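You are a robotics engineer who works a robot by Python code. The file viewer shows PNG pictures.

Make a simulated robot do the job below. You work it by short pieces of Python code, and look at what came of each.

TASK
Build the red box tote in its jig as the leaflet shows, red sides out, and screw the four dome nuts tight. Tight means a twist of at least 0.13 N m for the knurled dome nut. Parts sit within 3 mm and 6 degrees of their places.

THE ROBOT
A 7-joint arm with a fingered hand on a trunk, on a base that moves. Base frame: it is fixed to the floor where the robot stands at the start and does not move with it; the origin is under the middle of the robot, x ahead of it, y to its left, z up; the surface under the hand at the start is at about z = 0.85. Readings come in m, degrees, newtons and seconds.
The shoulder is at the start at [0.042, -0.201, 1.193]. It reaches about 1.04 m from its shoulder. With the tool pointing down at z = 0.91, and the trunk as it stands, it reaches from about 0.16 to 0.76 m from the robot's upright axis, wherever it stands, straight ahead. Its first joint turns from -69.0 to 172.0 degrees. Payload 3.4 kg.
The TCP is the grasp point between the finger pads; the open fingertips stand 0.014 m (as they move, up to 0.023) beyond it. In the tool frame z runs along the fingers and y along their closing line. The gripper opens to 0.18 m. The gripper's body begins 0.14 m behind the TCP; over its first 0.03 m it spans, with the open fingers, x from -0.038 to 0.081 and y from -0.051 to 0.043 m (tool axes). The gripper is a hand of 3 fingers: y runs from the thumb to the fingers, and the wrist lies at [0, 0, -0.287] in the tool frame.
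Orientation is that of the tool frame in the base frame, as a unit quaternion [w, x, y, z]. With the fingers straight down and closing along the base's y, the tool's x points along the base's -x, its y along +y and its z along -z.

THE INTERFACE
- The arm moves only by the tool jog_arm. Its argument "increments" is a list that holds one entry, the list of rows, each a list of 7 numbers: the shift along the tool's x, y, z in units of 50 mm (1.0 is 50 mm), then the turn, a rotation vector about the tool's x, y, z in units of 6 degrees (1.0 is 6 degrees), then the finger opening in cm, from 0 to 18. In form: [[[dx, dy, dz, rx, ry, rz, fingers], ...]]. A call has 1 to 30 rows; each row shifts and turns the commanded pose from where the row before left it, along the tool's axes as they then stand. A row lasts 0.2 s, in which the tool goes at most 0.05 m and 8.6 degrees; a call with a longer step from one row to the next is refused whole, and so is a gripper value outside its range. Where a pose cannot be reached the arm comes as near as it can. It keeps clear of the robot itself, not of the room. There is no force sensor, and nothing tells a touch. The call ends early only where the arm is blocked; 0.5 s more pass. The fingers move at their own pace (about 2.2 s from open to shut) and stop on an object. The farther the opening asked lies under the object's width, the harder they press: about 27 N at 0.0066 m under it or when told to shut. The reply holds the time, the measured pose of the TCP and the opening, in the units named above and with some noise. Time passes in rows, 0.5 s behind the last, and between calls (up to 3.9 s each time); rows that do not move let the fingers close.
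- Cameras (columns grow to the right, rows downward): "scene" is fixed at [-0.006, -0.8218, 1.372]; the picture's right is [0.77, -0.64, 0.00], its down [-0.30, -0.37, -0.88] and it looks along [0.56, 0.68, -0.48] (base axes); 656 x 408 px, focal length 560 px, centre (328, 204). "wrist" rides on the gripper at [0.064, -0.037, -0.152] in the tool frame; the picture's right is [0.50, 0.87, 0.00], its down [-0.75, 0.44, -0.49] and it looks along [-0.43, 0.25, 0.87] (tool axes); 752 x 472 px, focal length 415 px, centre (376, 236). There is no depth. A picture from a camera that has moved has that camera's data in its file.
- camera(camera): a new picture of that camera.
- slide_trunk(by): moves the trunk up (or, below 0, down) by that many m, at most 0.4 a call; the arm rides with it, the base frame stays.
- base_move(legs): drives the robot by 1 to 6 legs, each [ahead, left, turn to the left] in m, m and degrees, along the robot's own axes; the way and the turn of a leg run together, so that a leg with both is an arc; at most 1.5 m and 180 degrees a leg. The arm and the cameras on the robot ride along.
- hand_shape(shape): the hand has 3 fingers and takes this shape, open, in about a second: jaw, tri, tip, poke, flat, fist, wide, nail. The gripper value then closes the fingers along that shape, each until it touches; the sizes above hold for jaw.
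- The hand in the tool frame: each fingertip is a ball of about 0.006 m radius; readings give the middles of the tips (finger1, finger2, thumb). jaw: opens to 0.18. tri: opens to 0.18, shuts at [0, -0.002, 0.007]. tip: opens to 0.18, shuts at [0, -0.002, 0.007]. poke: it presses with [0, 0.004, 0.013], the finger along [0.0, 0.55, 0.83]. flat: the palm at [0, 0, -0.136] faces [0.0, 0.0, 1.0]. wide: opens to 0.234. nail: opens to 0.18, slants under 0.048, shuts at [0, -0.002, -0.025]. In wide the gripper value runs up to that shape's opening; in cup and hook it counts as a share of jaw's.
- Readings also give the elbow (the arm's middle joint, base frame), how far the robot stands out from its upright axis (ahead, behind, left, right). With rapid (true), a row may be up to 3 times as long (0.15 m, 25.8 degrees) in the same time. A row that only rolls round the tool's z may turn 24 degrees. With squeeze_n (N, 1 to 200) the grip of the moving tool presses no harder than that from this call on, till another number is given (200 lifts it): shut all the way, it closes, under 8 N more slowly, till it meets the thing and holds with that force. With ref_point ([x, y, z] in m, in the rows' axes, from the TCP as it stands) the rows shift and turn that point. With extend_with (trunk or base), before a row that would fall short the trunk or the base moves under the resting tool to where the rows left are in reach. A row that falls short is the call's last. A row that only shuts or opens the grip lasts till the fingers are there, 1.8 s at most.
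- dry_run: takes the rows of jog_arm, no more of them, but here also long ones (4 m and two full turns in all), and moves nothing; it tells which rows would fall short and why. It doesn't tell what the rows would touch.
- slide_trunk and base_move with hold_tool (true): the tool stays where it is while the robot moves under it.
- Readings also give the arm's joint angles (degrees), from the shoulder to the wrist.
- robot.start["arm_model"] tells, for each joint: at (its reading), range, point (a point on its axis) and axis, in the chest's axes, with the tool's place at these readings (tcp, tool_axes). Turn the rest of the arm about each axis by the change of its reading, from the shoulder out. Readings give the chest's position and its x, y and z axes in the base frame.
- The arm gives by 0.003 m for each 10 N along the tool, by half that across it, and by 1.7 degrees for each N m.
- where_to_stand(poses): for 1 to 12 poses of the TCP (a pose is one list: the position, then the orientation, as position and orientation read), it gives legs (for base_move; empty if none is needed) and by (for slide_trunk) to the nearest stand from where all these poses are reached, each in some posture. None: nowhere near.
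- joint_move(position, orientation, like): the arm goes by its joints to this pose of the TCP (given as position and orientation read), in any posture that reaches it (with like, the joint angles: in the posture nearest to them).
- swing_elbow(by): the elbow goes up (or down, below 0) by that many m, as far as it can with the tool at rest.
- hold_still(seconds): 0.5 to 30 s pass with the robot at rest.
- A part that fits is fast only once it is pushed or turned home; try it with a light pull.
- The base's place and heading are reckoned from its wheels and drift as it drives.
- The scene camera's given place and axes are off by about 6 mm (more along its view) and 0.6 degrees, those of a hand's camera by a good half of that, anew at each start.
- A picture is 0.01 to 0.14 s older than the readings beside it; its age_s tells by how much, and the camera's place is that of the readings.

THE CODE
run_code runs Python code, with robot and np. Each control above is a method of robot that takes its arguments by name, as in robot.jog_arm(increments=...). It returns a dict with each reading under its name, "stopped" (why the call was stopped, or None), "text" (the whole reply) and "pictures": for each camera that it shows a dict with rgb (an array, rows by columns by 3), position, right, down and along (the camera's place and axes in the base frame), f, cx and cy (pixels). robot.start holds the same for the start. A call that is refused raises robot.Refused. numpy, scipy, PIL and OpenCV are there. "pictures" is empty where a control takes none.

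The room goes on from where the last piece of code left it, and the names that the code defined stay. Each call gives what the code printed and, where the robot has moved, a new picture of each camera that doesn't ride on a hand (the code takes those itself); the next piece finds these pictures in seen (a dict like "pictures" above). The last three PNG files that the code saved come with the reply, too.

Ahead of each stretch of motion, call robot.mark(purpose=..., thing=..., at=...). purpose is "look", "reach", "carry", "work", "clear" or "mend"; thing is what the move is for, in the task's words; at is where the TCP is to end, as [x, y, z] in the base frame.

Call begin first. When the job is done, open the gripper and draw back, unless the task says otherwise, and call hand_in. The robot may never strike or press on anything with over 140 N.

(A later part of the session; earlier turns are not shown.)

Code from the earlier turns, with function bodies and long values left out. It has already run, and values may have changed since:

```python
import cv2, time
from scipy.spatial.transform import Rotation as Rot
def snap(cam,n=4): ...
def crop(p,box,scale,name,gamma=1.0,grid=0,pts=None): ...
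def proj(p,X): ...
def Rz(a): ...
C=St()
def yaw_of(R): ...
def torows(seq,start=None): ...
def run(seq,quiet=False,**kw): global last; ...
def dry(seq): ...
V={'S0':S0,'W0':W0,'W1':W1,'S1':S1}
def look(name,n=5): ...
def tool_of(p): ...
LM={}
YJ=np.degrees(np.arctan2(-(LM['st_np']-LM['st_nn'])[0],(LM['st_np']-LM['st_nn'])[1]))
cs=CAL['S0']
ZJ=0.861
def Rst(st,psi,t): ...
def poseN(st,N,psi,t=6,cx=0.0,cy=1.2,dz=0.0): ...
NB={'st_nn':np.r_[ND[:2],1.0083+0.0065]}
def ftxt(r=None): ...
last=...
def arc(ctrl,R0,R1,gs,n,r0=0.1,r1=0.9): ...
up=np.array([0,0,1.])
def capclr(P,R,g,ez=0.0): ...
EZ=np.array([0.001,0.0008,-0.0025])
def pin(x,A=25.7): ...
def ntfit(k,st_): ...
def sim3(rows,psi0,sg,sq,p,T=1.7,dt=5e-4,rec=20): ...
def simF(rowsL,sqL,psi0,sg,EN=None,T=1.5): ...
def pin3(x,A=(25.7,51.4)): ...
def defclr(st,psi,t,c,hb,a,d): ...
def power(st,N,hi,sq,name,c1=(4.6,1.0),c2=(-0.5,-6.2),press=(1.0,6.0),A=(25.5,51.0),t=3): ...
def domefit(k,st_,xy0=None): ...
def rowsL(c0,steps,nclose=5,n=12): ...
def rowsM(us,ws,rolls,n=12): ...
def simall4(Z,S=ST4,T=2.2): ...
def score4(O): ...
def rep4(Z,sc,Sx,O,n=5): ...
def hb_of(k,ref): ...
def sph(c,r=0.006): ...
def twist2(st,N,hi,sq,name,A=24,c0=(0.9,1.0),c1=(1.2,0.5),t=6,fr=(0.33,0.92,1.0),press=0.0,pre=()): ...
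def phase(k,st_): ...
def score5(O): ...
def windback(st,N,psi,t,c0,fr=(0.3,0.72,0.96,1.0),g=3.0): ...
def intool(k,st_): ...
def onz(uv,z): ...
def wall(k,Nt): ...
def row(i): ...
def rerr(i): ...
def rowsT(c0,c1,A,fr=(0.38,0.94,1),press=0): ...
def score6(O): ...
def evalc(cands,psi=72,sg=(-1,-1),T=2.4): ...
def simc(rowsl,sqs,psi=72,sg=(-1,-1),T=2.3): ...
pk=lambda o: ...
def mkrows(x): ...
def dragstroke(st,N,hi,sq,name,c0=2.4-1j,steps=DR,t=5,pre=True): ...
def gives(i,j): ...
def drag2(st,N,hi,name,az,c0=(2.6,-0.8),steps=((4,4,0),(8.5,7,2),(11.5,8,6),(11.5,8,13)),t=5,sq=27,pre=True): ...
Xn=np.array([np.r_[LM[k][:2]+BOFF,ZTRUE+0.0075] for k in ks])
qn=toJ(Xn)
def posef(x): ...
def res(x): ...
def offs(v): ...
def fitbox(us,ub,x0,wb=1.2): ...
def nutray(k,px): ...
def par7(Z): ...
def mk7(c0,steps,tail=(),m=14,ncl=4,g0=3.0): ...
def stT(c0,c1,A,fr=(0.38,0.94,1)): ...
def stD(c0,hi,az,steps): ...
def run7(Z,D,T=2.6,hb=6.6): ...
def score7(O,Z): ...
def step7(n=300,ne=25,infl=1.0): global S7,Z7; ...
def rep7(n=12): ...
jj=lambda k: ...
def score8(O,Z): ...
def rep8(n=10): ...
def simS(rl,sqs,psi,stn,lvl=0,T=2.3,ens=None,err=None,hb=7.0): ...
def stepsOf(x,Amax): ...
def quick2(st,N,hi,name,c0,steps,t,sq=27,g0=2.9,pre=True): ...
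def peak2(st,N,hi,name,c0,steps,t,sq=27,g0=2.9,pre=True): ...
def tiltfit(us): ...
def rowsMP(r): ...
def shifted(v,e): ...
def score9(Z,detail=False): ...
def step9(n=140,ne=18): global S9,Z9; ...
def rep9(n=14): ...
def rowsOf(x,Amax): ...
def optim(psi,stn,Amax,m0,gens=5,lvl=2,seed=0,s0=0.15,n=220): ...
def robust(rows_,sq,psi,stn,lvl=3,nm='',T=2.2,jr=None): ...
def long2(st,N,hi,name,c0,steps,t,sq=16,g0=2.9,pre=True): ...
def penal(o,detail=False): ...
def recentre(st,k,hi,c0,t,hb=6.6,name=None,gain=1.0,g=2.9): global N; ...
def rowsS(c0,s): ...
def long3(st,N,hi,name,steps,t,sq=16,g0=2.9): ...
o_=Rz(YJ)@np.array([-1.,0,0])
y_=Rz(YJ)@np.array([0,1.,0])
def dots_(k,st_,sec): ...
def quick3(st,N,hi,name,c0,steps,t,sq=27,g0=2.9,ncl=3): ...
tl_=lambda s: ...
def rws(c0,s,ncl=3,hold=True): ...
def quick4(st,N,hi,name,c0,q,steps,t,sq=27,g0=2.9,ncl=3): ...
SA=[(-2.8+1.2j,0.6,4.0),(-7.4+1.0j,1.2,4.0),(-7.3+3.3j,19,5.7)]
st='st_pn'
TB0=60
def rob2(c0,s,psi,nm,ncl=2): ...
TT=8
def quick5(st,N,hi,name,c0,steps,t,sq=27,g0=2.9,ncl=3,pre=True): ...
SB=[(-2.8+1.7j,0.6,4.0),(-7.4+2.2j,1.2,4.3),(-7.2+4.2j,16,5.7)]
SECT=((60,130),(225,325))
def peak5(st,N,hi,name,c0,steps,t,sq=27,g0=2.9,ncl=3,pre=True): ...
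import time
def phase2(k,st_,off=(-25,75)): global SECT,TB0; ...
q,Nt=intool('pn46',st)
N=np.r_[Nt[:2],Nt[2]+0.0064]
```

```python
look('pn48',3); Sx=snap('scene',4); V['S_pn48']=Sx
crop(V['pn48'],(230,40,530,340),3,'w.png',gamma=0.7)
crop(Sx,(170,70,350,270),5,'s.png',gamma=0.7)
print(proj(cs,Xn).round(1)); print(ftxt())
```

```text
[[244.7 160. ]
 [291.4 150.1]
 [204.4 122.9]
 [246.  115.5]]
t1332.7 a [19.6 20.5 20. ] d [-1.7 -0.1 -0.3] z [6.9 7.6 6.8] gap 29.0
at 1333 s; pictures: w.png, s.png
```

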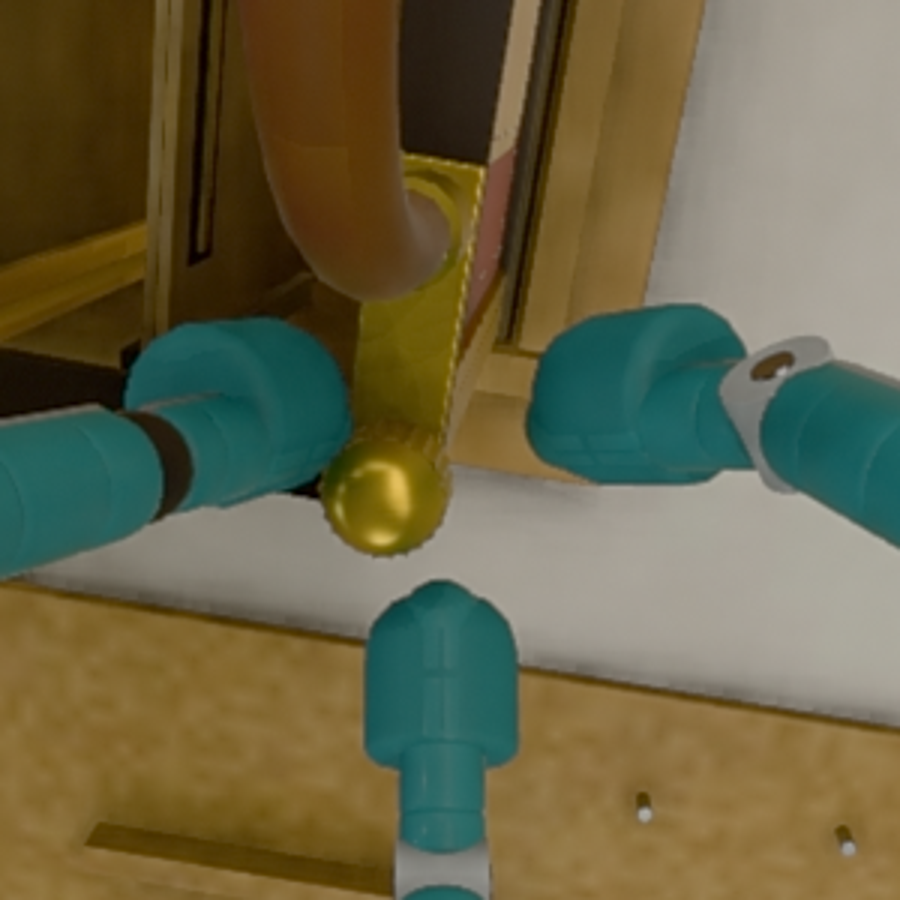

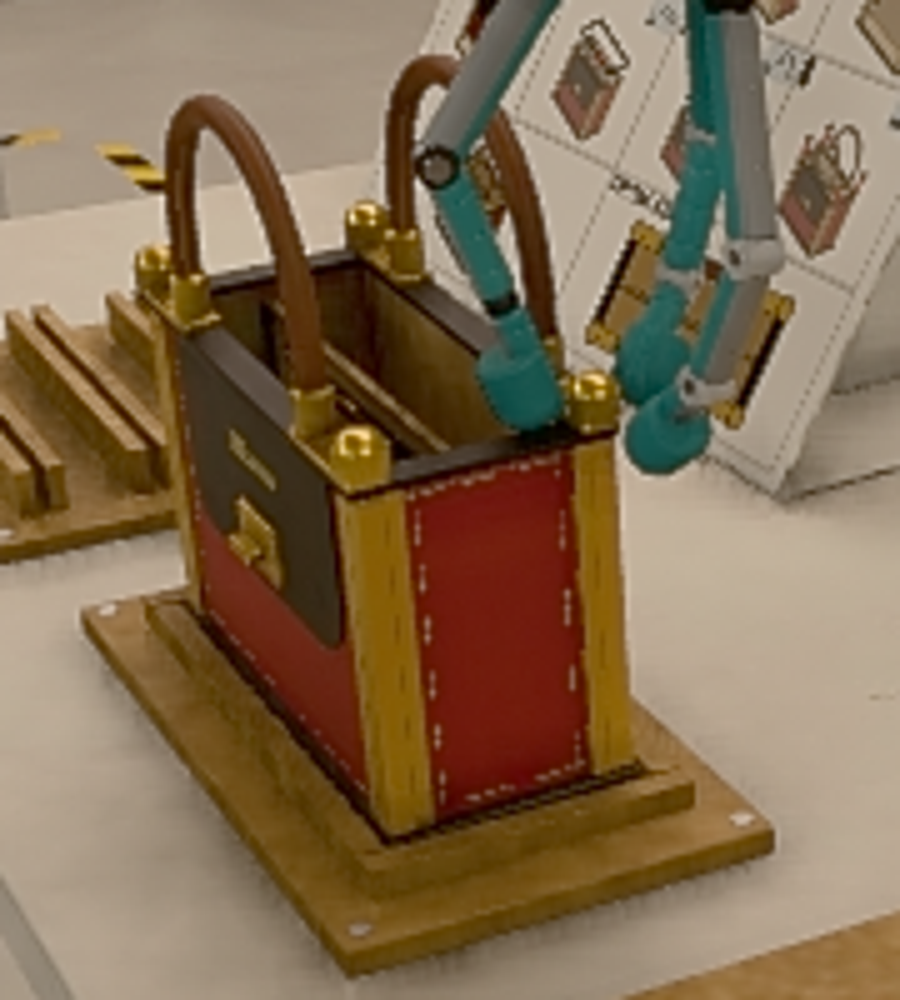

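```python
Sx=snap('scene',10); V['S_pn48']=Sx
print([k for k in V if isinstance(V[k],dict) and V[k]['rgb'].shape[1]==656][-10:])
from PIL import Image
def cr(W,b,z,g=0.7):
    a=(255*np.clip(W['rgb'][b[1]:b[3],b[0]:b[2]]/200,0,1)**g).astype(np.uint8); return cv2.resize(a,None,fx=z,fy=z,interpolation=cv2.INTER_CUBIC)
b=(195,180,325,265)
Image.fromarray(np.vstack([cr(Sx,b,7),cr(V['S_U3'],b,7)])).save('s.png')
look('pn48',6); b=(330,20,500,220)
Image.fromarray(np.hstack([cr(V['pn48'],b,4),cr(V['pn45'],b,4)])).save('w.png')
tiltfit(np.array([[242,159.4],[288.4,148.4],[200.4,123],[243.4,114.4]])); print(ZJ,qn)
```

```text
['S185', 'S190', 'S_J1', 'S_J2', 'S_Q0', 'S_Q1', 'S_U2', 'S_U3', 's_lift', 'S_pn48']
tilt -1.7 [-0.5  0.4 -0.2  0.2  1.1 -0.3 -0.2 -0.2] [[-4.4, 2.8, 0.2], [-4.4, 2.8, 2.6], [-4.4, 2.8, 0.2], [-4.4, 2.8, 2.6]]
0.861 [[-0.0419 -0.0966  1.0119]
 [ 0.0403 -0.0966  1.0119]
 [-0.0419  0.0961  1.0119]
 [ 0.0403  0.0961  1.0119]]
at 1333 s; pictures: s.png, w.png
```

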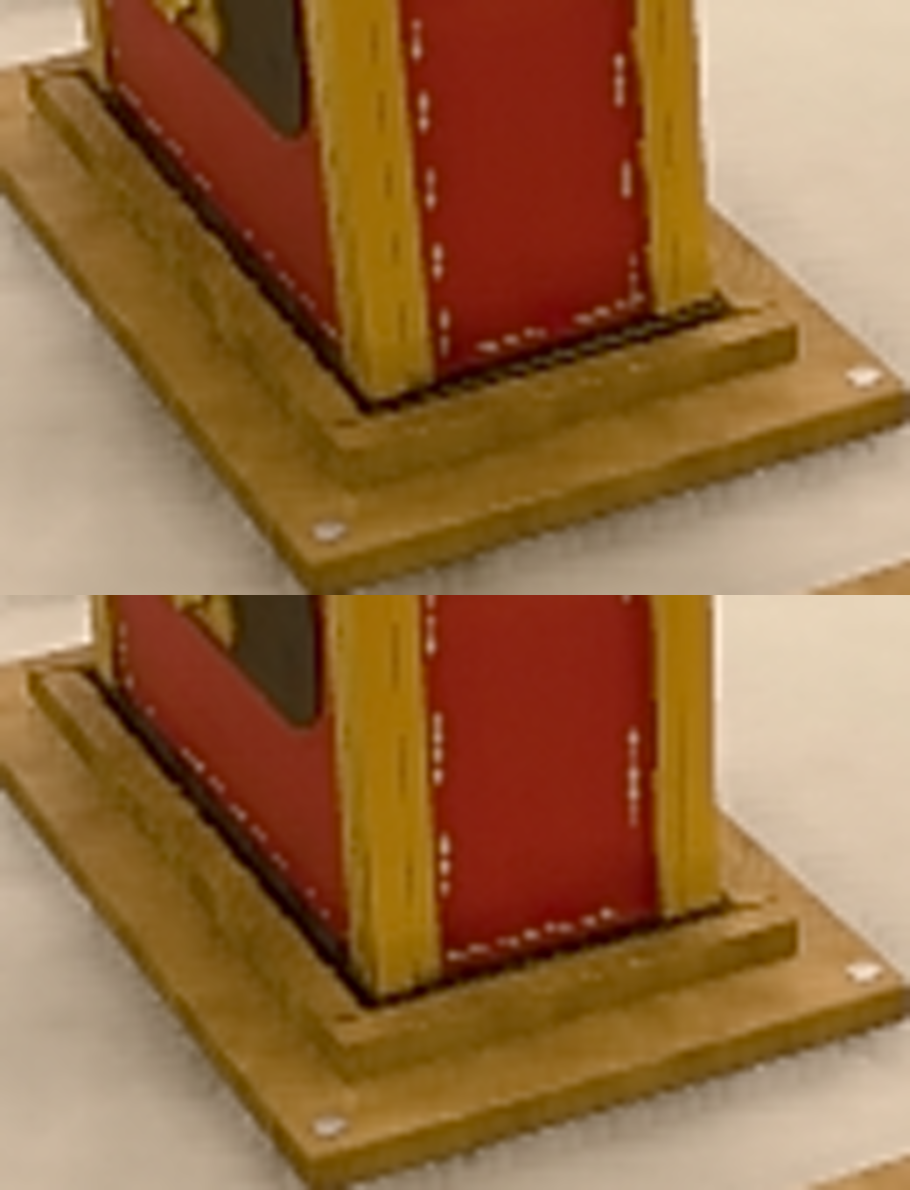

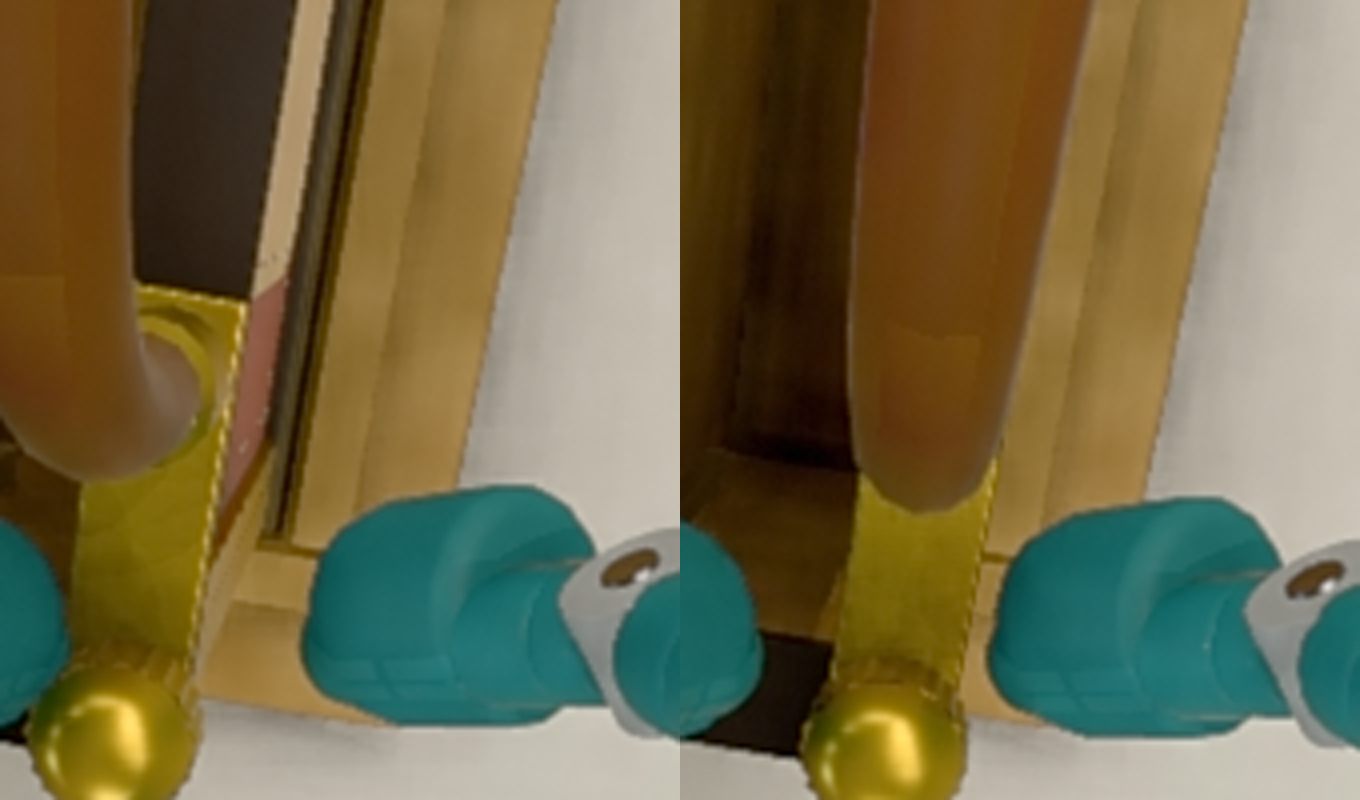

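```python
P1=C.P+[0,0,0.004]; P2=C.P+[0,0,0.012]
robot.mark(purpose='mend',thing='box tote',at=[float(v) for v in P2])
run([(P1,C.R,3.0),(P2,C.R,3.0)],quiet=True)
time.sleep(0.8)
look('pn49',5); crop(V['pn49'],(230,40,530,340),3,'w.png',gamma=0.7)
Sx=snap('scene',6); V['S_pn49']=Sx; crop(Sx,(170,70,350,270),5,'s.png',gamma=0.7)
try: q,Nt=intool('pn49',st); phase('pn49',st)
except Exception as e: print(e)
```

```text
nut in tool [-0.4  1.5 18.9] ez -3.6
pn49 psi 238 [ 0.4944 -0.1389  1.008 ] ribs 6.8 0.04 outline 4.6 0.105
at 1334 s; pictures: scene, w.png, s.png
```

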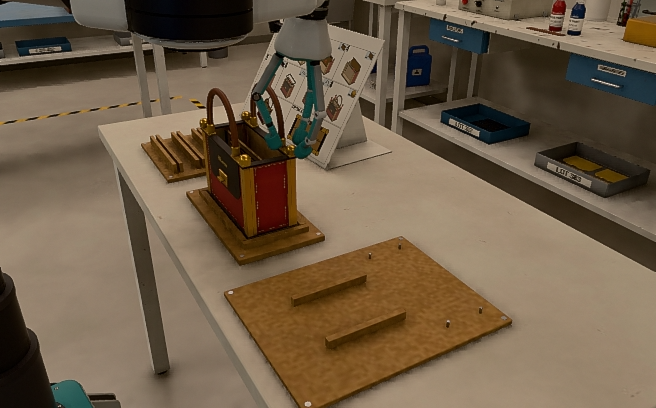

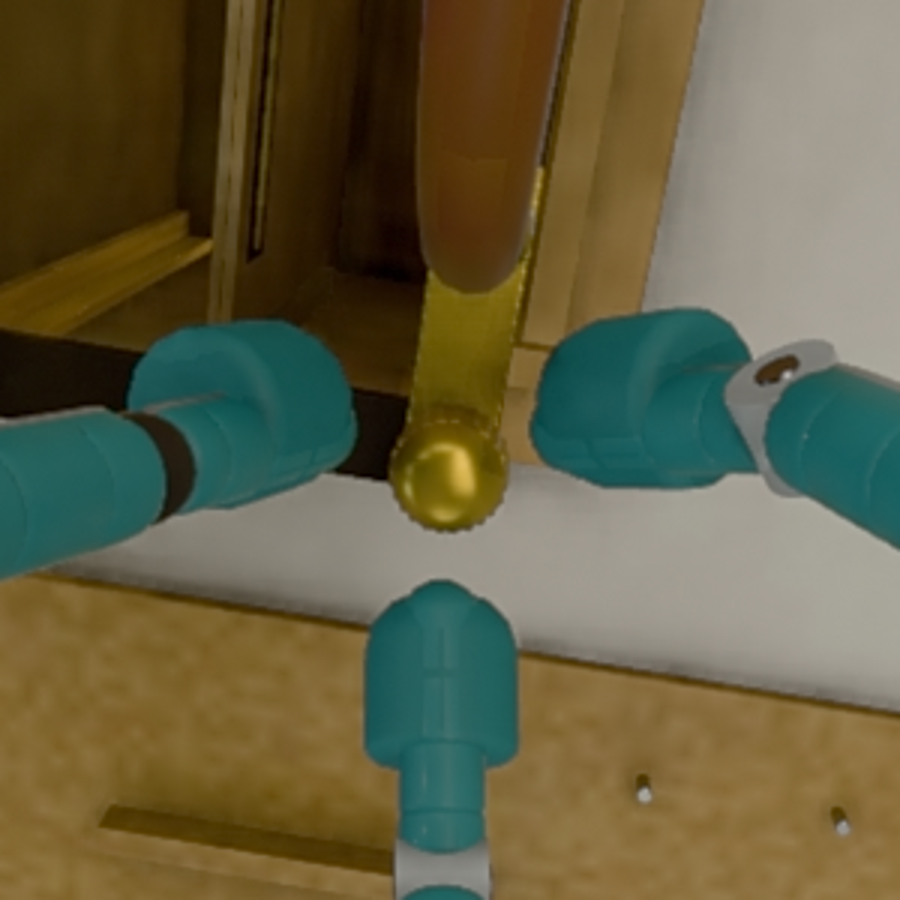

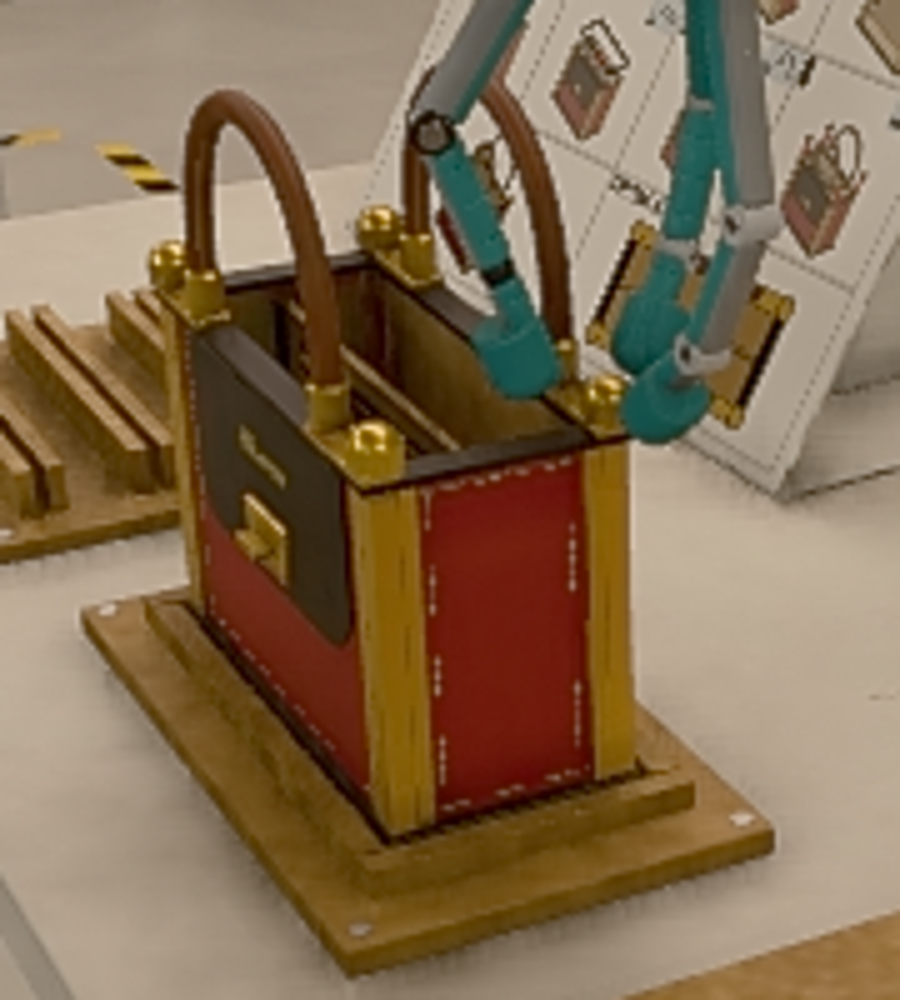

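```python
for k,s_ in [('nn33','st_nn'),('nn36','st_nn'),('pp14','st_pp'),('pp16','st_pp'),('np20','st_np'),('np22','st_np'),('pn42','st_pn')]:
    P,R=V[k]['cmd']; Nt=domefit(k,s_)[0]; tilt=np.degrees(np.arccos(-R[2,2]))
    best=min((np.linalg.norm(Rst(s_,ps,t)-R),ps,t) for ps in np.arange(0,360,1) for t in (4,5,6,7,8,9,10,12))
    # nut axis at ball height
    zb=(P+R@np.array([0,0,0.007]))[2]; q=R.T@(np.r_[Nt[:2],zb]-P)*1000
    print(k,'tilt %.1f'%tilt,best,'q',q.round(1),'hb %.1f'%((zb-Nt[2])*1000),Nt.round(4),V[k]['read']['joint angles'] if 'joint angles' in V[k]['read'] else '')
print(last.keys())
```

```text
nn33 tilt 4.0 (np.float64(4.009576063722005e-16), np.int64(254), 4) q [2.5 0.3 7.1] hb 6.9 [ 0.415  -0.1228  1.0067] [84.7, 77.3, -85.6, 119.6, -92.6, 85.7, -122.0]
nn36 tilt 4.0 (np.float64(0.0), np.int64(256), 4) q [2.5 0.1 7.1] hb 5.7 [ 0.4136 -0.1238  1.0062] [90.4, 77.3, -91.4, 119.6, -91.6, 85.0, -123.8]
pp14 tilt 5.0 (np.float64(1.577740299643925e-16), np.int64(69), 5) q [1.  0.  7.1] hb 6.2 [0.5294 0.0508 1.0067] [92.8, 37.3, -95.3, 91.7, -87.2, 91.0, 75.0]
pp16 tilt 5.0 (np.float64(1.6667795129466247e-16), np.int64(77), 5) q [4.9 0.4 7.3] hb 6.3 [0.5268 0.0512 1.0071] [93.0, 36.9, -95.4, 91.5, -86.8, 90.9, 67.0]
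np20 tilt 7.0 (np.float64(3.0813689532136643e-16), np.int64(84), 7) q [ 1.6 -0.5  7.2] hb 6.9 [0.4492 0.0664 1.0064] [94.6, 39.7, -95.7, 113.4, -94.0, 90.4, 79.4]
np22 tilt 7.0 (np.float64(1.594436429147036e-16), np.int64(84), 7) q [1.8 0.3 7.1] hb 7.4 [0.4488 0.0668 1.0057] [94.4, 39.6, -95.7, 113.3, -94.3, 90.4, 79.3]
pn42 tilt 8.0 (np.float64(0.0), np.int64(257), 8) q [ 2.7 -0.2  7.3] hb 6.1 [ 0.4948 -0.1379  1.0054] [87.9, 66.8, -90.0, 95.7, -83.8, 88.7, -138.7]
dict_keys(['stopped', 'text', 'clock', 'position', 'orientation', 'finger_gap', 'shape', 'fingertips', 'joint angles', 'elbow', "joints allow a turn about the tool's z of", 'trunk travel left (down, up)', 'robot x, y, heading', 'stands out', 'chest position', 'chest axes', 'pictures'])
at 1334 s; pictures: none, as the robot has not moved
```

```python
st2='st_nn'; TT2=4; N2=np.array([0.4135,-0.1232,1.0128])
Pe,Re=poseN(st2,N2,256,TT2,2.5,0.1); P0_=C.P.copy(); R0_=C.R.copy()
best=None
for h in (0.02,0.03,0.04):
  for out in (0.0,0.01,0.02,0.03):
    ctrl=[P0_,P0_+up*(h-0.008)-y_*out,Pe+up*(h+0.015)-y_*out,Pe+up*0.025,Pe]
    seq=arc(ctrl,R0_,Re,2.9,9,0.05,0.8); fine=arc(ctrl,R0_,Re,2.9,40,0.05,0.8)
    cl=np.array([capclr(P+EZ,R,g) for P,R,g in fine]); print(h,out,cl.min(0),cl[3:-6].min(0))
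print(EZ)
```

```text
0.02 0.0 [ 2.7  4.4 -0.3 66.7] [ 6.7  6.5 -0.3 74.4]
0.02 0.01 [ 2.7  4.4  6.1 66.7] [ 7.1  6.1  6.1 74.5]
0.02 0.02 [ 2.7  4.4  8.3 66.7] [ 7.4  4.8  9.1 74.5]
0.02 0.03 [ 2.7  4.4  8.3 66.7] [ 7.8  4.6  9.3 74.6]
0.03 0.0 [ 2.7  4.4  2.7 66.7] [ 6.9  6.6  2.7 74.8]
0.03 0.01 [ 2.7  4.4  8.3 66.7] [ 7.2  6.3  8.8 74.9]
0.03 0.02 [ 2.7  4.4  8.3 66.7] [ 7.6  6.1  9.1 74.9]
0.03 0.03 [ 2.7  4.4  8.3 66.7] [ 7.9  5.8  9.3 75. ]
0.04 0.0 [ 2.7  4.4  6.1 66.7] [ 7.   6.8  6.1 75.2]
0.04 0.01 [ 2.7  4.4  8.3 66.7] [ 7.3  6.5  8.9 75.3]
0.04 0.02 [ 2.7  4.4  8.3 66.7] [ 7.7  6.2  9.1 75.3]
0.04 0.03 [ 2.7  4.4  8.3 66.7] [ 8.   6.   9.4 75.4]
[ 0.001   0.0008 -0.0025]
at 1334 s; pictures: none, as the robot has not moved
```

```python
h,out=0.03,0.018
ctrl=[P0_,P0_+up*(h-0.008)-y_*out,Pe+up*(h+0.015)-y_*out,Pe+up*0.025,Pe]
seq=arc(ctrl,R0_,Re,2.9,9,0.05,0.8); dry(seq)
st=st2; TT=TT2; N=N2.copy(); NB[st]=N.copy()
robot.mark(purpose='reach',thing='dome nut',at=[float(v) for v in Pe])
run(seq,quiet=True)
look('nn40',5); print(ftxt()); q,Nt=intool('nn40',st); print('hb %.1f'%((N[2]-Nt[2])*1000),Nt); a=phase2('nn40',st); phase2('nn36',st)
crop(V['nn40'],(280,90,480,290),4,'w.png',gamma=0.7)
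```

```text
9 rows: every row is in reach
fingertips at the last pose, as now bent (base frame): [[0.43, -0.11, 1.012], [0.42, -0.145, 1.01], [0.394, -0.12, 1.01]]
t1336.4 a [20.4 20.5 20. ] d [ 0.3 -0.1 -0.3] z [6.5 7.6 6.8] gap 29.2
nut in tool [2.8 1.1 7.1] ez -2.6
hb 5.9 [ 0.4146 -0.1231  1.0069]
nn40 t1336 psi 256 [ 0.4146 -0.1231  1.0069] 46 ribs 6.9 0.078 outline 7.3 0.039
nn36 t1306 psi 256 [ 0.4136 -0.1238  1.0062] 47 ribs 0.4 0.074 outline 14.4 0.007
at 1336 s; pictures: scene, w.png
```

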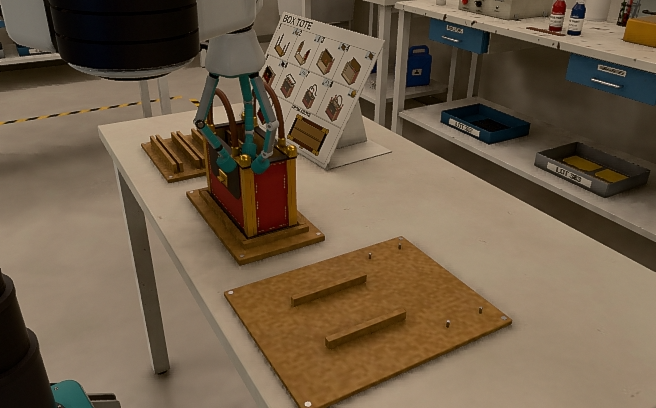

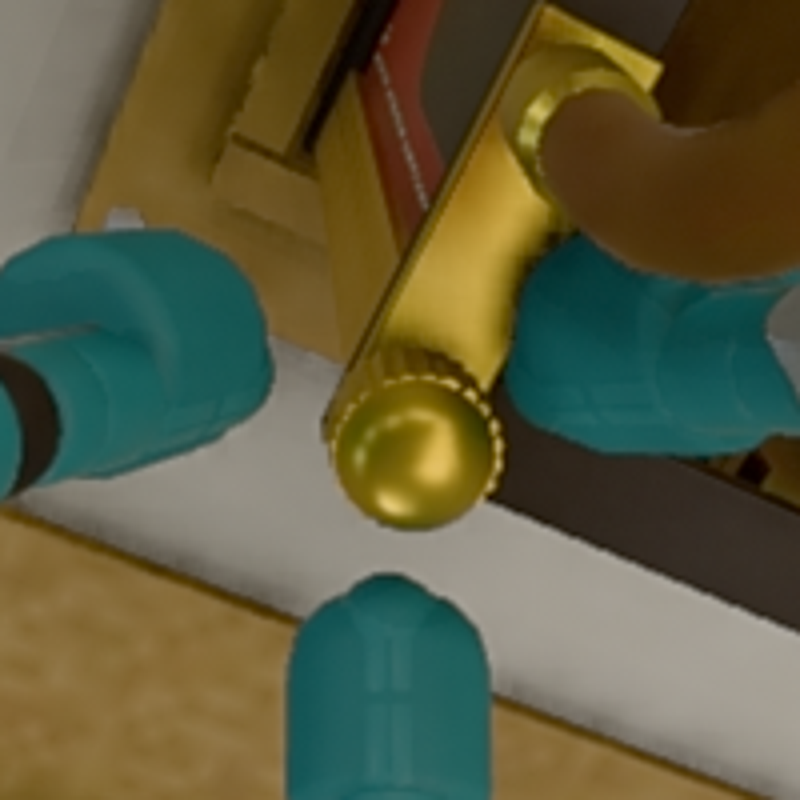

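```python
q,Nt=recentre(st,'nn40',256,2.5+0.0j,TT,hb=5.9,name='nn41'); phase2('nn41',st)
crop(V['nn41'],(280,90,480,290),4,'w.png',gamma=0.7)
```

```text
nut in tool [2.8 1.1 7.1] ez -2.6
nut in tool [2.4 0.1 7. ] ez -2.6
hb 5.9 t1337.3 a [20.4 20.5 20. ] d [ 0.3 -0.1 -0.3] z [6.5 7.6 6.8] gap 29.2
nn41 t1337 psi 256 [ 0.4146 -0.1232  1.007 ] 47 ribs 6.4 0.059 outline 9.0 0.032
at 1337 s; pictures: scene, w.png
```

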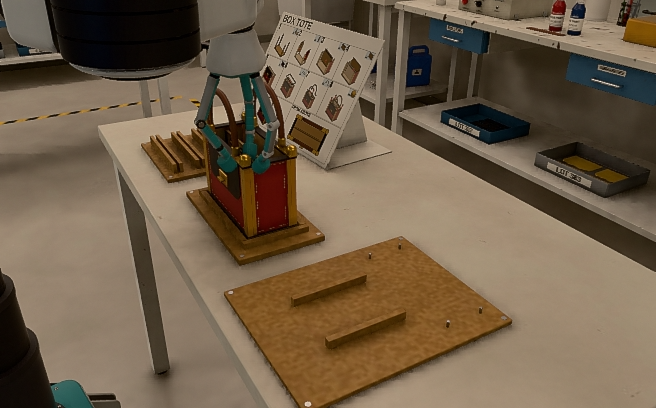

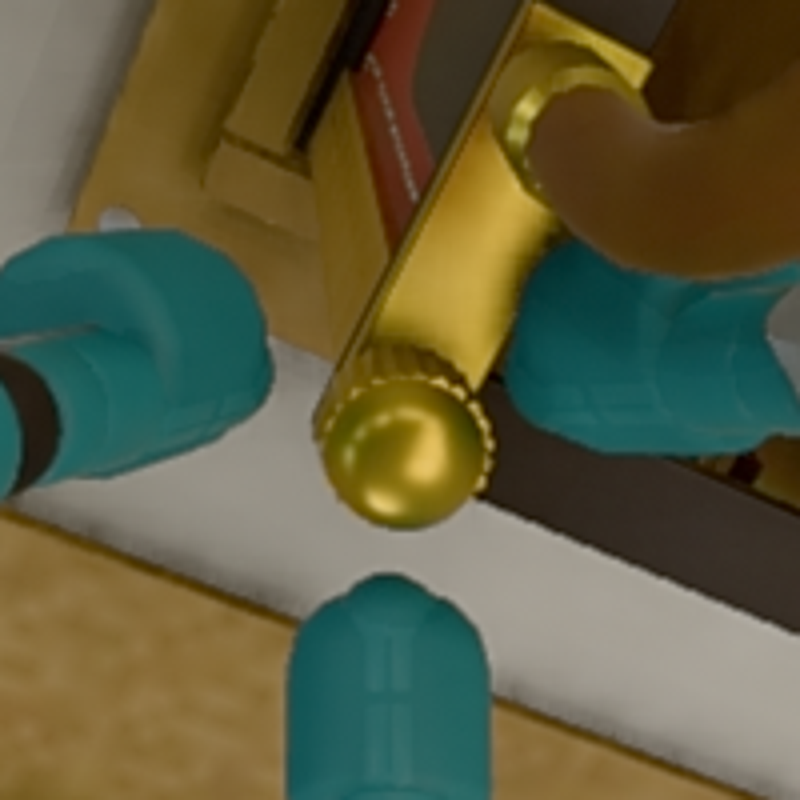

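```python
quick5(st,N,256,'nn42',2.5+0j,SA,TT,pre=False)
try:
    q,Nt=intool('nn42',st); phase2('nn42',st); phase2('nn37',st)
    for k in ('nn37','nn42'): dots_(k,st,(0,100))
    for k in ('nn36','nn41'): dots_(k,st,(0,100))
except Exception as e: print(e)
```

```text
t1339.6 a [22.  24.4 22. ] d [ 0.  -0.2 -0.3] z [8.4 8.5 7.4] gap 30.7 dt 2.3 [0.0249, 0.1696, 1.3154]
nut in tool [-1.6  0.7  6.8] ez -2.1
nn42 t1340 psi 234 [ 0.413  -0.1258  1.0065] 55 ribs 6.0 0.027 outline 8.3 0.049
nn37 t1308 psi 234 [ 0.4132 -0.1232  1.0075] 53 ribs 4.5 0.02 outline 6.2 0.03
nn37 dots (0, 100) 5.4 0.099
nn42 dots (0, 100) 7.3 0.077
nn36 dots (0, 100) 14.1 0.097
nn41 dots (0, 100) 6.9 0.14
at 1340 s; pictures: scene, w.png
```

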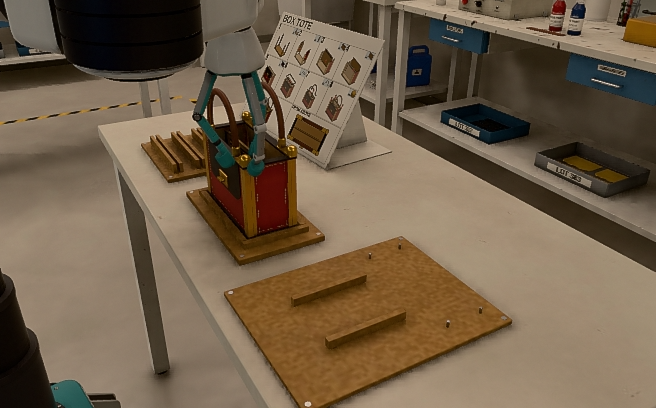

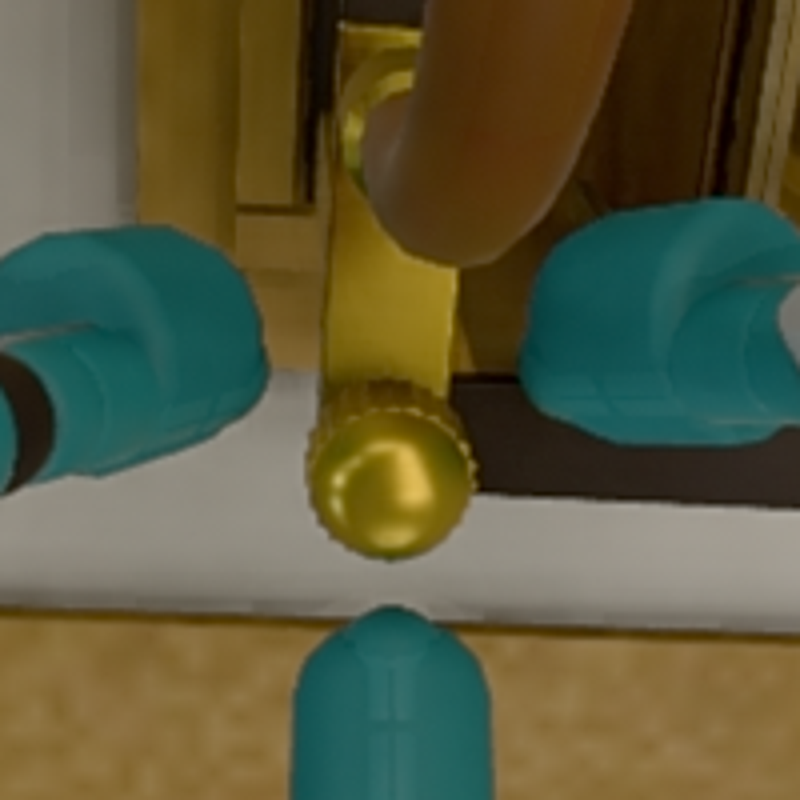

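```python
for k in ['nn33','nn34','nn35','nn36','nn37','nn40','nn41','nn42']:
    Nt=domefit(k,'st_nn')[0]; P,R=V[k]['cmd']; Pm,Rm=tool_of(V[k])[:2]; X=Pm+Rm@(R.T@(Nt-P)); print(k,((X-LM['st_nn'])@Rz(YJ)*1000).round(1),V[k]['read']['chest position'])
for k in ['pn32','pn33','pn34','pn40','pn42','pn43','pn44','pn45','pn46','pn49']:
    Nt=domefit(k,'st_pn')[0]; P,R=V[k]['cmd']; Pm,Rm=tool_of(V[k])[:2]; X=Pm+Rm@(R.T@(Nt-P)); print(k,((X-LM['st_pn'])@Rz(YJ)*1000).round(1),V[k]['read']['chest position'])
b=(290,70,470,270)
Image.fromarray(np.hstack([cr(V['nn37'],b,4),cr(V['nn42'],b,4)])).save('w.png')
Image.fromarray(np.vstack([phase2(k,'st_nn') for k in ['nn36','nn41','nn37','nn42']])).save('u.png')
for sec in [(-40,40),(20,100),(80,160),(140,220)]:
    for k in ('nn37','nn42'): dots_(k,'st_nn',sec)
```

```text
nn33 [ 0.7  2.1 -6.4] [0.0247, 0.1697, 1.324]
nn34 [-0.6  1.2 -6.4] [0.0248, 0.1684, 1.321]
nn35 [-0.5  1.7 -6.4] [0.0239, 0.1696, 1.3169]
nn36 [-0.7  1.6 -6.4] [0.0239, 0.1697, 1.3169]
nn37 [ 0.4  2.  -6.4] [0.024, 0.1698, 1.3169]
nn40 [ 0.5  1.8 -6.4] [0.0248, 0.1695, 1.3154]
nn41 [-0.9  1.8 -6.4] [0.0249, 0.1695, 1.3154]
nn42 [-0.8 -0.9 -6.4] [0.0249, 0.1696, 1.3154]
pn32 [ 1.1  2.5 -6.4] [0.0227, 0.1713, 1.3221]
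pn33 [-1.8  0.8 -6.4] [0.0246, 0.1702, 1.3216]
pn34 [ 0.4  1.1 -6.4] [0.0248, 0.1702, 1.322]
pn40 [ 1.2  1.4 -6.4] [0.0255, 0.1701, 1.3226]
pn42 [-0.   1.6 -6.4] [0.0248, 0.1699, 1.319]
pn43 [-1.3  1.3 -6.4] [0.0248, 0.1699, 1.3191]
pn44 [-1.1  1.7 -6.4] [0.0247, 0.1699, 1.3191]
pn45 [ 0.7  1.6 -6.4] [0.0247, 0.1692, 1.3185]
pn46 [ 0.4  1.7 -6.4] [0.0247, 0.1691, 1.3185]
pn49 [-0.3  2.6 -6.4] [0.0249, 0.1694, 1.3219]
nn36 t1306 psi 256 [ 0.4136 -0.1238  1.0062] 47 ribs 0.4 0.074 outline 14.4 0.007
nn41 t1337 psi 256 [ 0.4146 -0.1232  1.007 ] 47 ribs 6.4 0.059 outline 9.0 0.032
nn37 t1308 psi 234 [ 0.4132 -0.1232  1.0075] 53 ribs 4.5 0.02 outline 6.2 0.03
nn42 t1340 psi 234 [ 0.413  -0.1258  1.0065] 55 ribs 6.0 0.027 outline 8.3 0.049
nn37 dots (-40, 40) 7.5 0.15
nn42 dots (-40, 40) 7.7 0.082
nn37 dots (20, 100) 5.4 0.101
nn42 dots (20, 100) 6.8 0.068
nn37 dots (80, 160) 5.0 0.06
nn42 dots (80, 160) 6.7 0.042
nn37 dots (140, 220) 10.3 0.02
nn42 dots (140, 220) 12.0 0.032
at 1340 s; pictures: w.png, u.png
```

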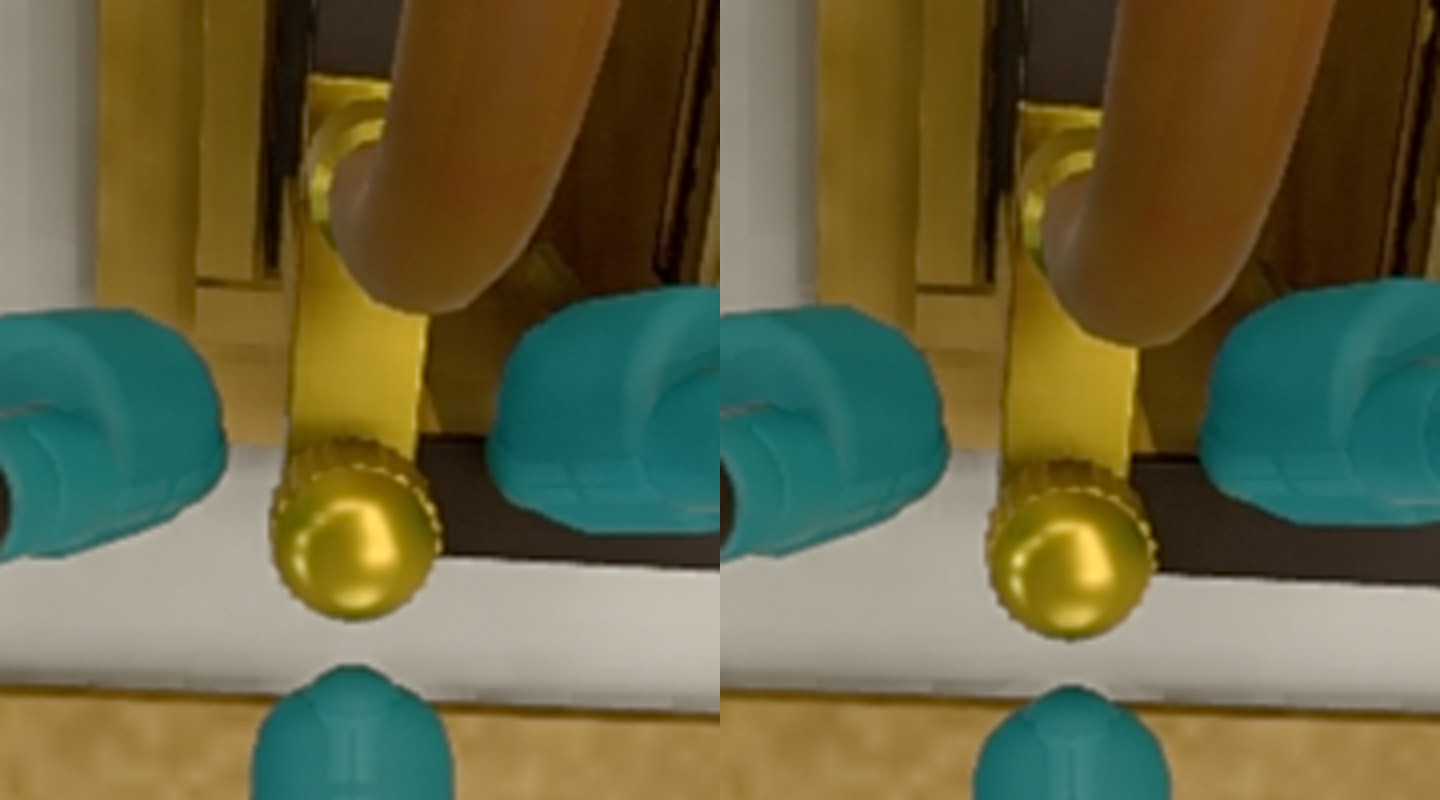

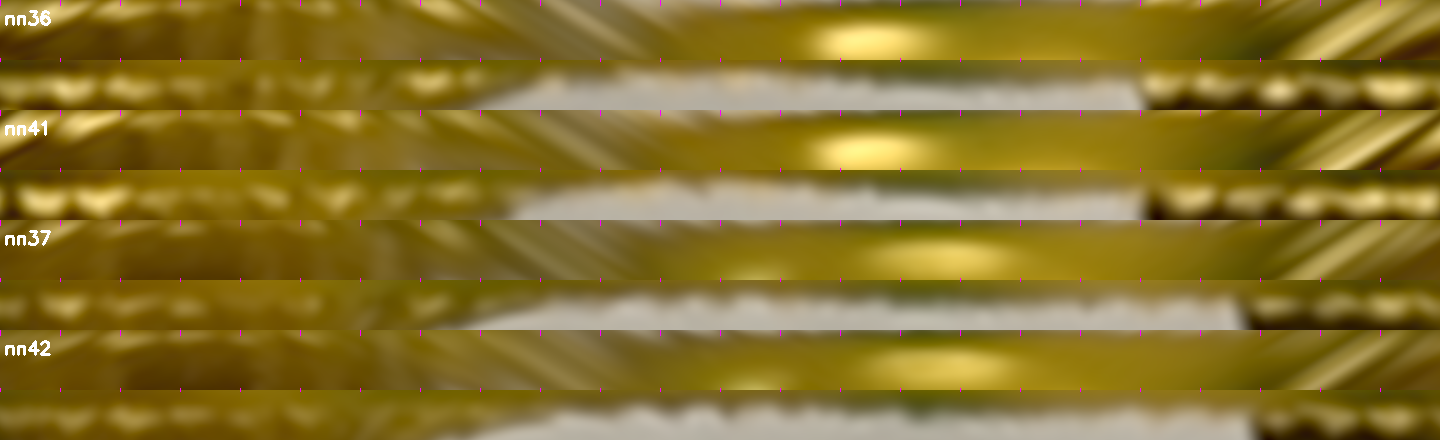

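```python
for k in ['np20','np21','np22','np28','np31']:
    Nt=domefit(k,'st_np')[0]; P,R=V[k]['cmd']; Pm,Rm=tool_of(V[k])[:2]; X=Pm+Rm@(R.T@(Nt-P)); print(k,Nt.round(4),((X-LM['st_np'])@Rz(YJ)*1000).round(1))
for k in ['pp10','pp12','pp14','pp15r','pp16']:
    Nt=domefit(k,'st_pp')[0]; P,R=V[k]['cmd']; Pm,Rm=tool_of(V[k])[:2]; X=Pm+Rm@(R.T@(Nt-P)); print(k,Nt.round(4),((X-LM['st_pp'])@Rz(YJ)*1000).round(1))
st2='st_np'; TT2=8; N2=np.array([0.4485,0.0655,1.0132])
Pe,Re=poseN(st2,N2,77,TT2,2.6,0.0); P0_=C.P.copy(); R0_=C.R.copy()
print(np.degrees(Rot.from_matrix(R0_.T@Re).as_rotvec()).round(1), last['joint angles'])
for h in (0.03,0.045):
  for out in (0.07,0.09,0.11):
    ctrl=[P0_,P0_+up*h,P0_+up*h+o_*out,Pe+up*h+o_*out,Pe+up*(h+0.005),Pe]
    fine=arc(ctrl,R0_,Re,2.9,48,0.12,0.85)
    cl=np.array([capclr(P+EZ,R,g) for P,R,g in fine]); print(h,out,cl.min(0),cl[4:-5].min(0),cl.argmin(0))
```

```text
np20 [0.4492 0.0664 1.0064] [ 0.6  0.7 -6.4]
np21 [0.4482 0.0662 1.0074] [ 1.4  0.2 -6.4]
np22 [0.4488 0.0668 1.0057] [ 0.7  1.6 -6.4]
np28 [0.4477 0.0663 1.0068] [-0.6 -0.  -6.4]
np31 [0.4469 0.0657 1.0065] [-1.3  0.7 -6.4]
pp10 [0.5287 0.0514 1.0065] [-2.1  0.1 -6.4]
pp12 [0.5285 0.0519 1.0071] [-0.8  0.6 -6.4]
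pp14 [0.5294 0.0508 1.0067] [ 0.2  0.4 -6.4]
pp15r [0.5285 0.0529 1.0064] [-2.1  0.6 -6.4]
pp16 [0.5268 0.0512 1.0071] [-1.8  0.1 -6.4]
[-10.5   6.8 156.3] [85.0, 77.1, -84.8, 119.9, -92.2, 86.6, -101.5]
0.03 0.07 [ 1.5  3.4 -6.5 67.9] [ 6.9  6.3 -6.5 73.9] [47 46 20  0]
0.03 0.09 [ 1.5  3.4  1.6 67.9] [ 7.2  5.8  1.6 73.8] [47 47 18  0]
0.03 0.11 [ 1.5  3.4  6.9 68. ] [ 7.4  5.1  6.9 73.8] [47 47 15  0]
0.045 0.07 [ 1.5  3.4 -1.7 68.5] [ 8.4  7.9 -1.7 77.5] [47 47 20  0]
0.045 0.09 [ 1.5  3.4  6.2 68.5] [ 8.6  7.5  6.2 77.4] [47 47 17  0]
0.045 0.11 [ 1.5  3.4  9.3 68.5] [ 8.8  7.2 10.4 77.3] [47 47 46  0]
at 1340 s; pictures: none, as the robot has not moved
```

```python
h,out=0.045,0.115
ctrl=[P0_,P0_+up*h,P0_+up*h+o_*out,Pe+up*h+o_*out,Pe+up*(h+0.005),Pe]
seq=arc(ctrl,R0_,Re,2.9,20,0.12,0.82)
txt=robot.dry_run(increments=[torows(seq)])['text']; print(txt)
assert 'every row is in reach' in txt
st=st2; TT=TT2; N=N2.copy(); NB[st]=N.copy()
robot.mark(purpose='reach',thing='dome nut',at=[float(v) for v in Pe])
run(seq,quiet=True,rapid=True)
look('np40',5); print(ftxt(),last['joint angles']); q,Nt=intool('np40',st); print('hb %.1f'%((N[2]-Nt[2])*1000),Nt); a=phase2('np40',st); phase2('np22',st)
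crop(V['np40'],(280,90,480,290),4,'w.png',gamma=0.7)
```

```text
every row is in reach
fingertips at the last pose, as now bent (base frame): [[0.435, 0.053, 1.01], [0.443, 0.092, 1.006], [0.471, 0.064, 1.013]]
t1344.2 a [22.  20.7 20.4] d [ 0.   0.7 -0.3] z [8.4 7.8 6.7] gap 28.8 [87.8, 39.2, -88.3, 113.7, -98.2, 96.0, 86.6]
nut in tool [3.2 0.1 7.1] ez -3.2
hb 5.6 [0.4483 0.0649 1.0076]
np40 t1344 psi 77 [0.4483 0.0649 1.0076] 41 ribs 11.1 0.053 outline 8.3 0.119
np22 t1270 psi 84 [0.4488 0.0668 1.0057] 49 ribs 9.7 0.041 outline 10.8 0.104
at 1344 s; pictures: scene, w.png
```

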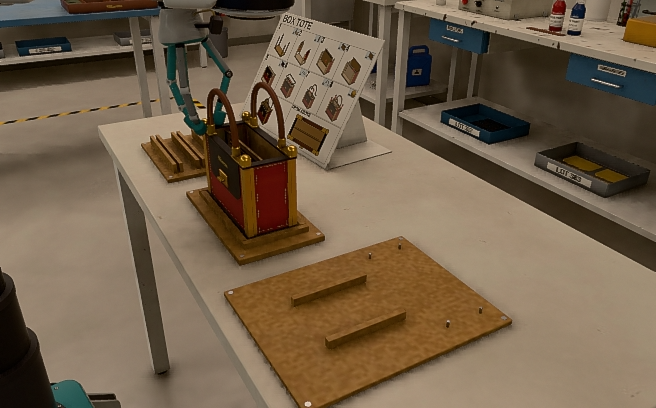

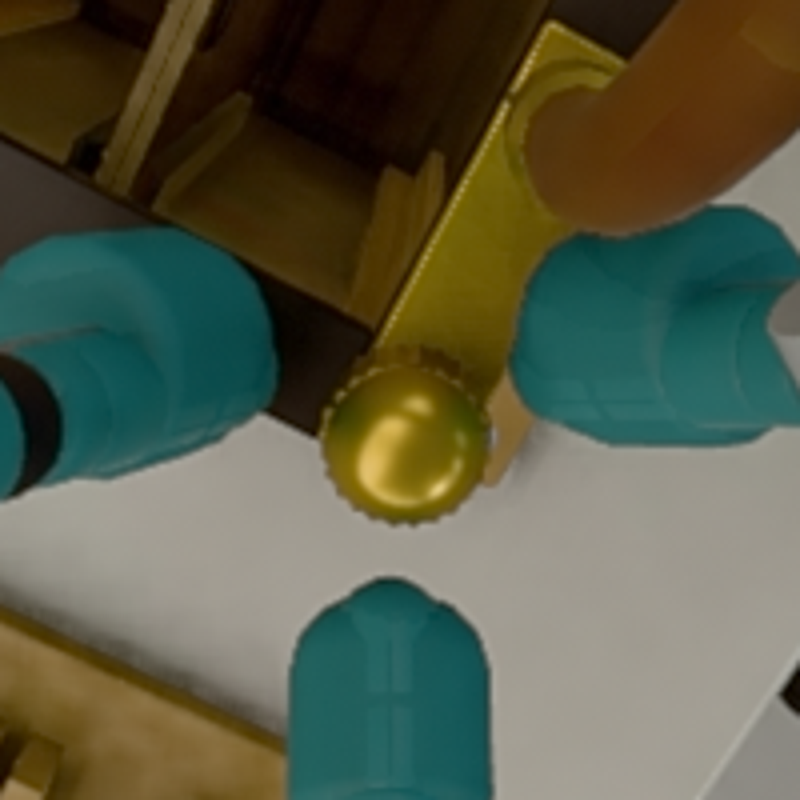

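```python
N=np.r_[Nt[:2],Nt[2]+0.0062]; NB[st]=N.copy()
quick5(st,N,77,'np41',2.6-0.1j,SB,TT,pre=True)
try:
    q,Nt=intool('np41',st); phase2('np41',st)
except Exception as e: print(e)
```

```text
t1346.9 a [21.9 21.8 20.4] d [ 0.9 -0.1 -0.3] z [7.1 6.3 6.7] gap 30.3 dt 2.7 [0.0256, 0.1724, 1.3205]
nut in tool [0.5 1.  6.9] ez -3.7
np41 t1347 psi 58 [0.4484 0.0661 1.0081] 45 ribs 9.2 0.074 outline 7.5 0.067
at 1347 s; pictures: scene, w.png
```

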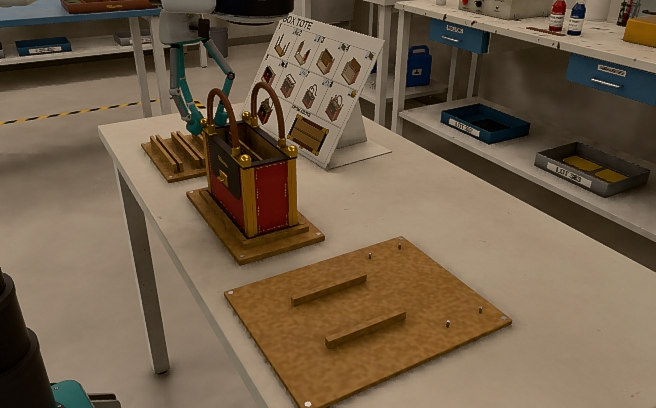

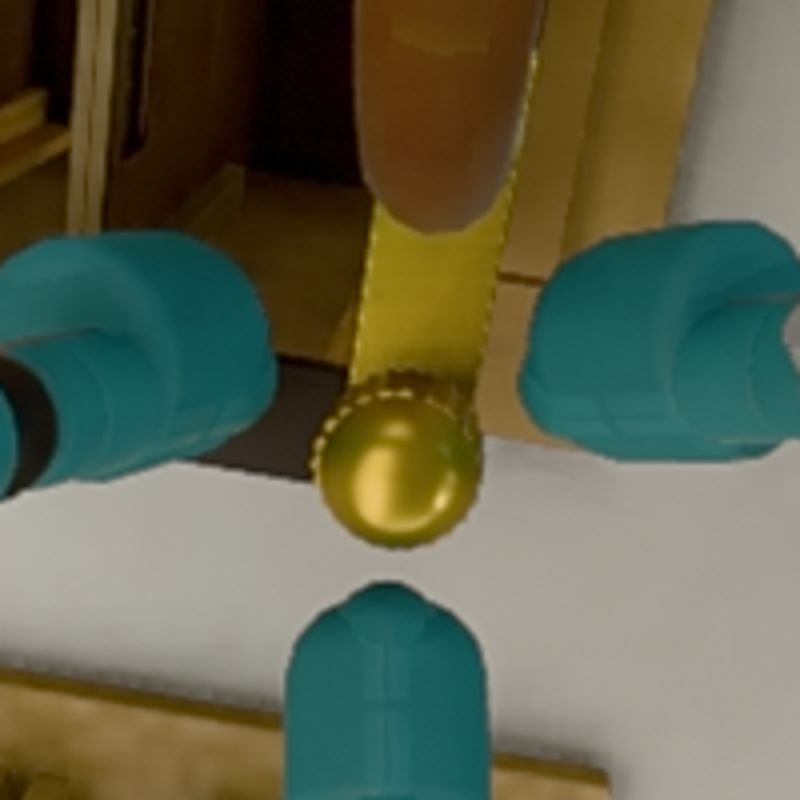

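```python
N=np.array([0.4484,0.0652,1.0141]); NB[st]=N.copy()
windback(st,N,77,TT,(2.6,-0.1),fr=(0.6,1.0),g=2.9)
look('np42',5); print(ftxt()); q,Nt=intool('np42',st); print('hb %.1f'%((N[2]-Nt[2])*1000)); phase2('np42',st)
def actual(k,s_):
    Nt=domefit(k,s_)[0]; P,R=V[k]['cmd']; Pm,Rm=tool_of(V[k])[:2]; X=Pm+Rm@(R.T@(Nt-P)); print(k,'box offset',((X-LM[s_])@Rz(YJ)*1000).round(1)[:2],V[k]['read']['chest position'])
for k in ('np40','np41','np42'): actual(k,st)
crop(V['np42'],(280,90,480,290),4,'w.png',gamma=0.7)
```

```text
t1347.9 a [19.6 21.  20.7] d [-0.5 -0.7  0.2] z [6.9 6.7 7.6] gap 28.3
nut in tool [ 2.5 -0.1  7. ] ez -2.8
hb 6.9
np42 t1348 psi 77 [0.4484 0.0653 1.0072] 40 ribs 9.5 0.078 outline 8.2 0.101
np40 box offset [-0.2 -0.3] [0.0257, 0.1724, 1.3205]
np41 box offset [-0.2 -0.5] [0.0256, 0.1724, 1.3205]
np42 box offset [-0.5  0.3] [0.0256, 0.1726, 1.3205]
at 1348 s; pictures: scene, w.png
```

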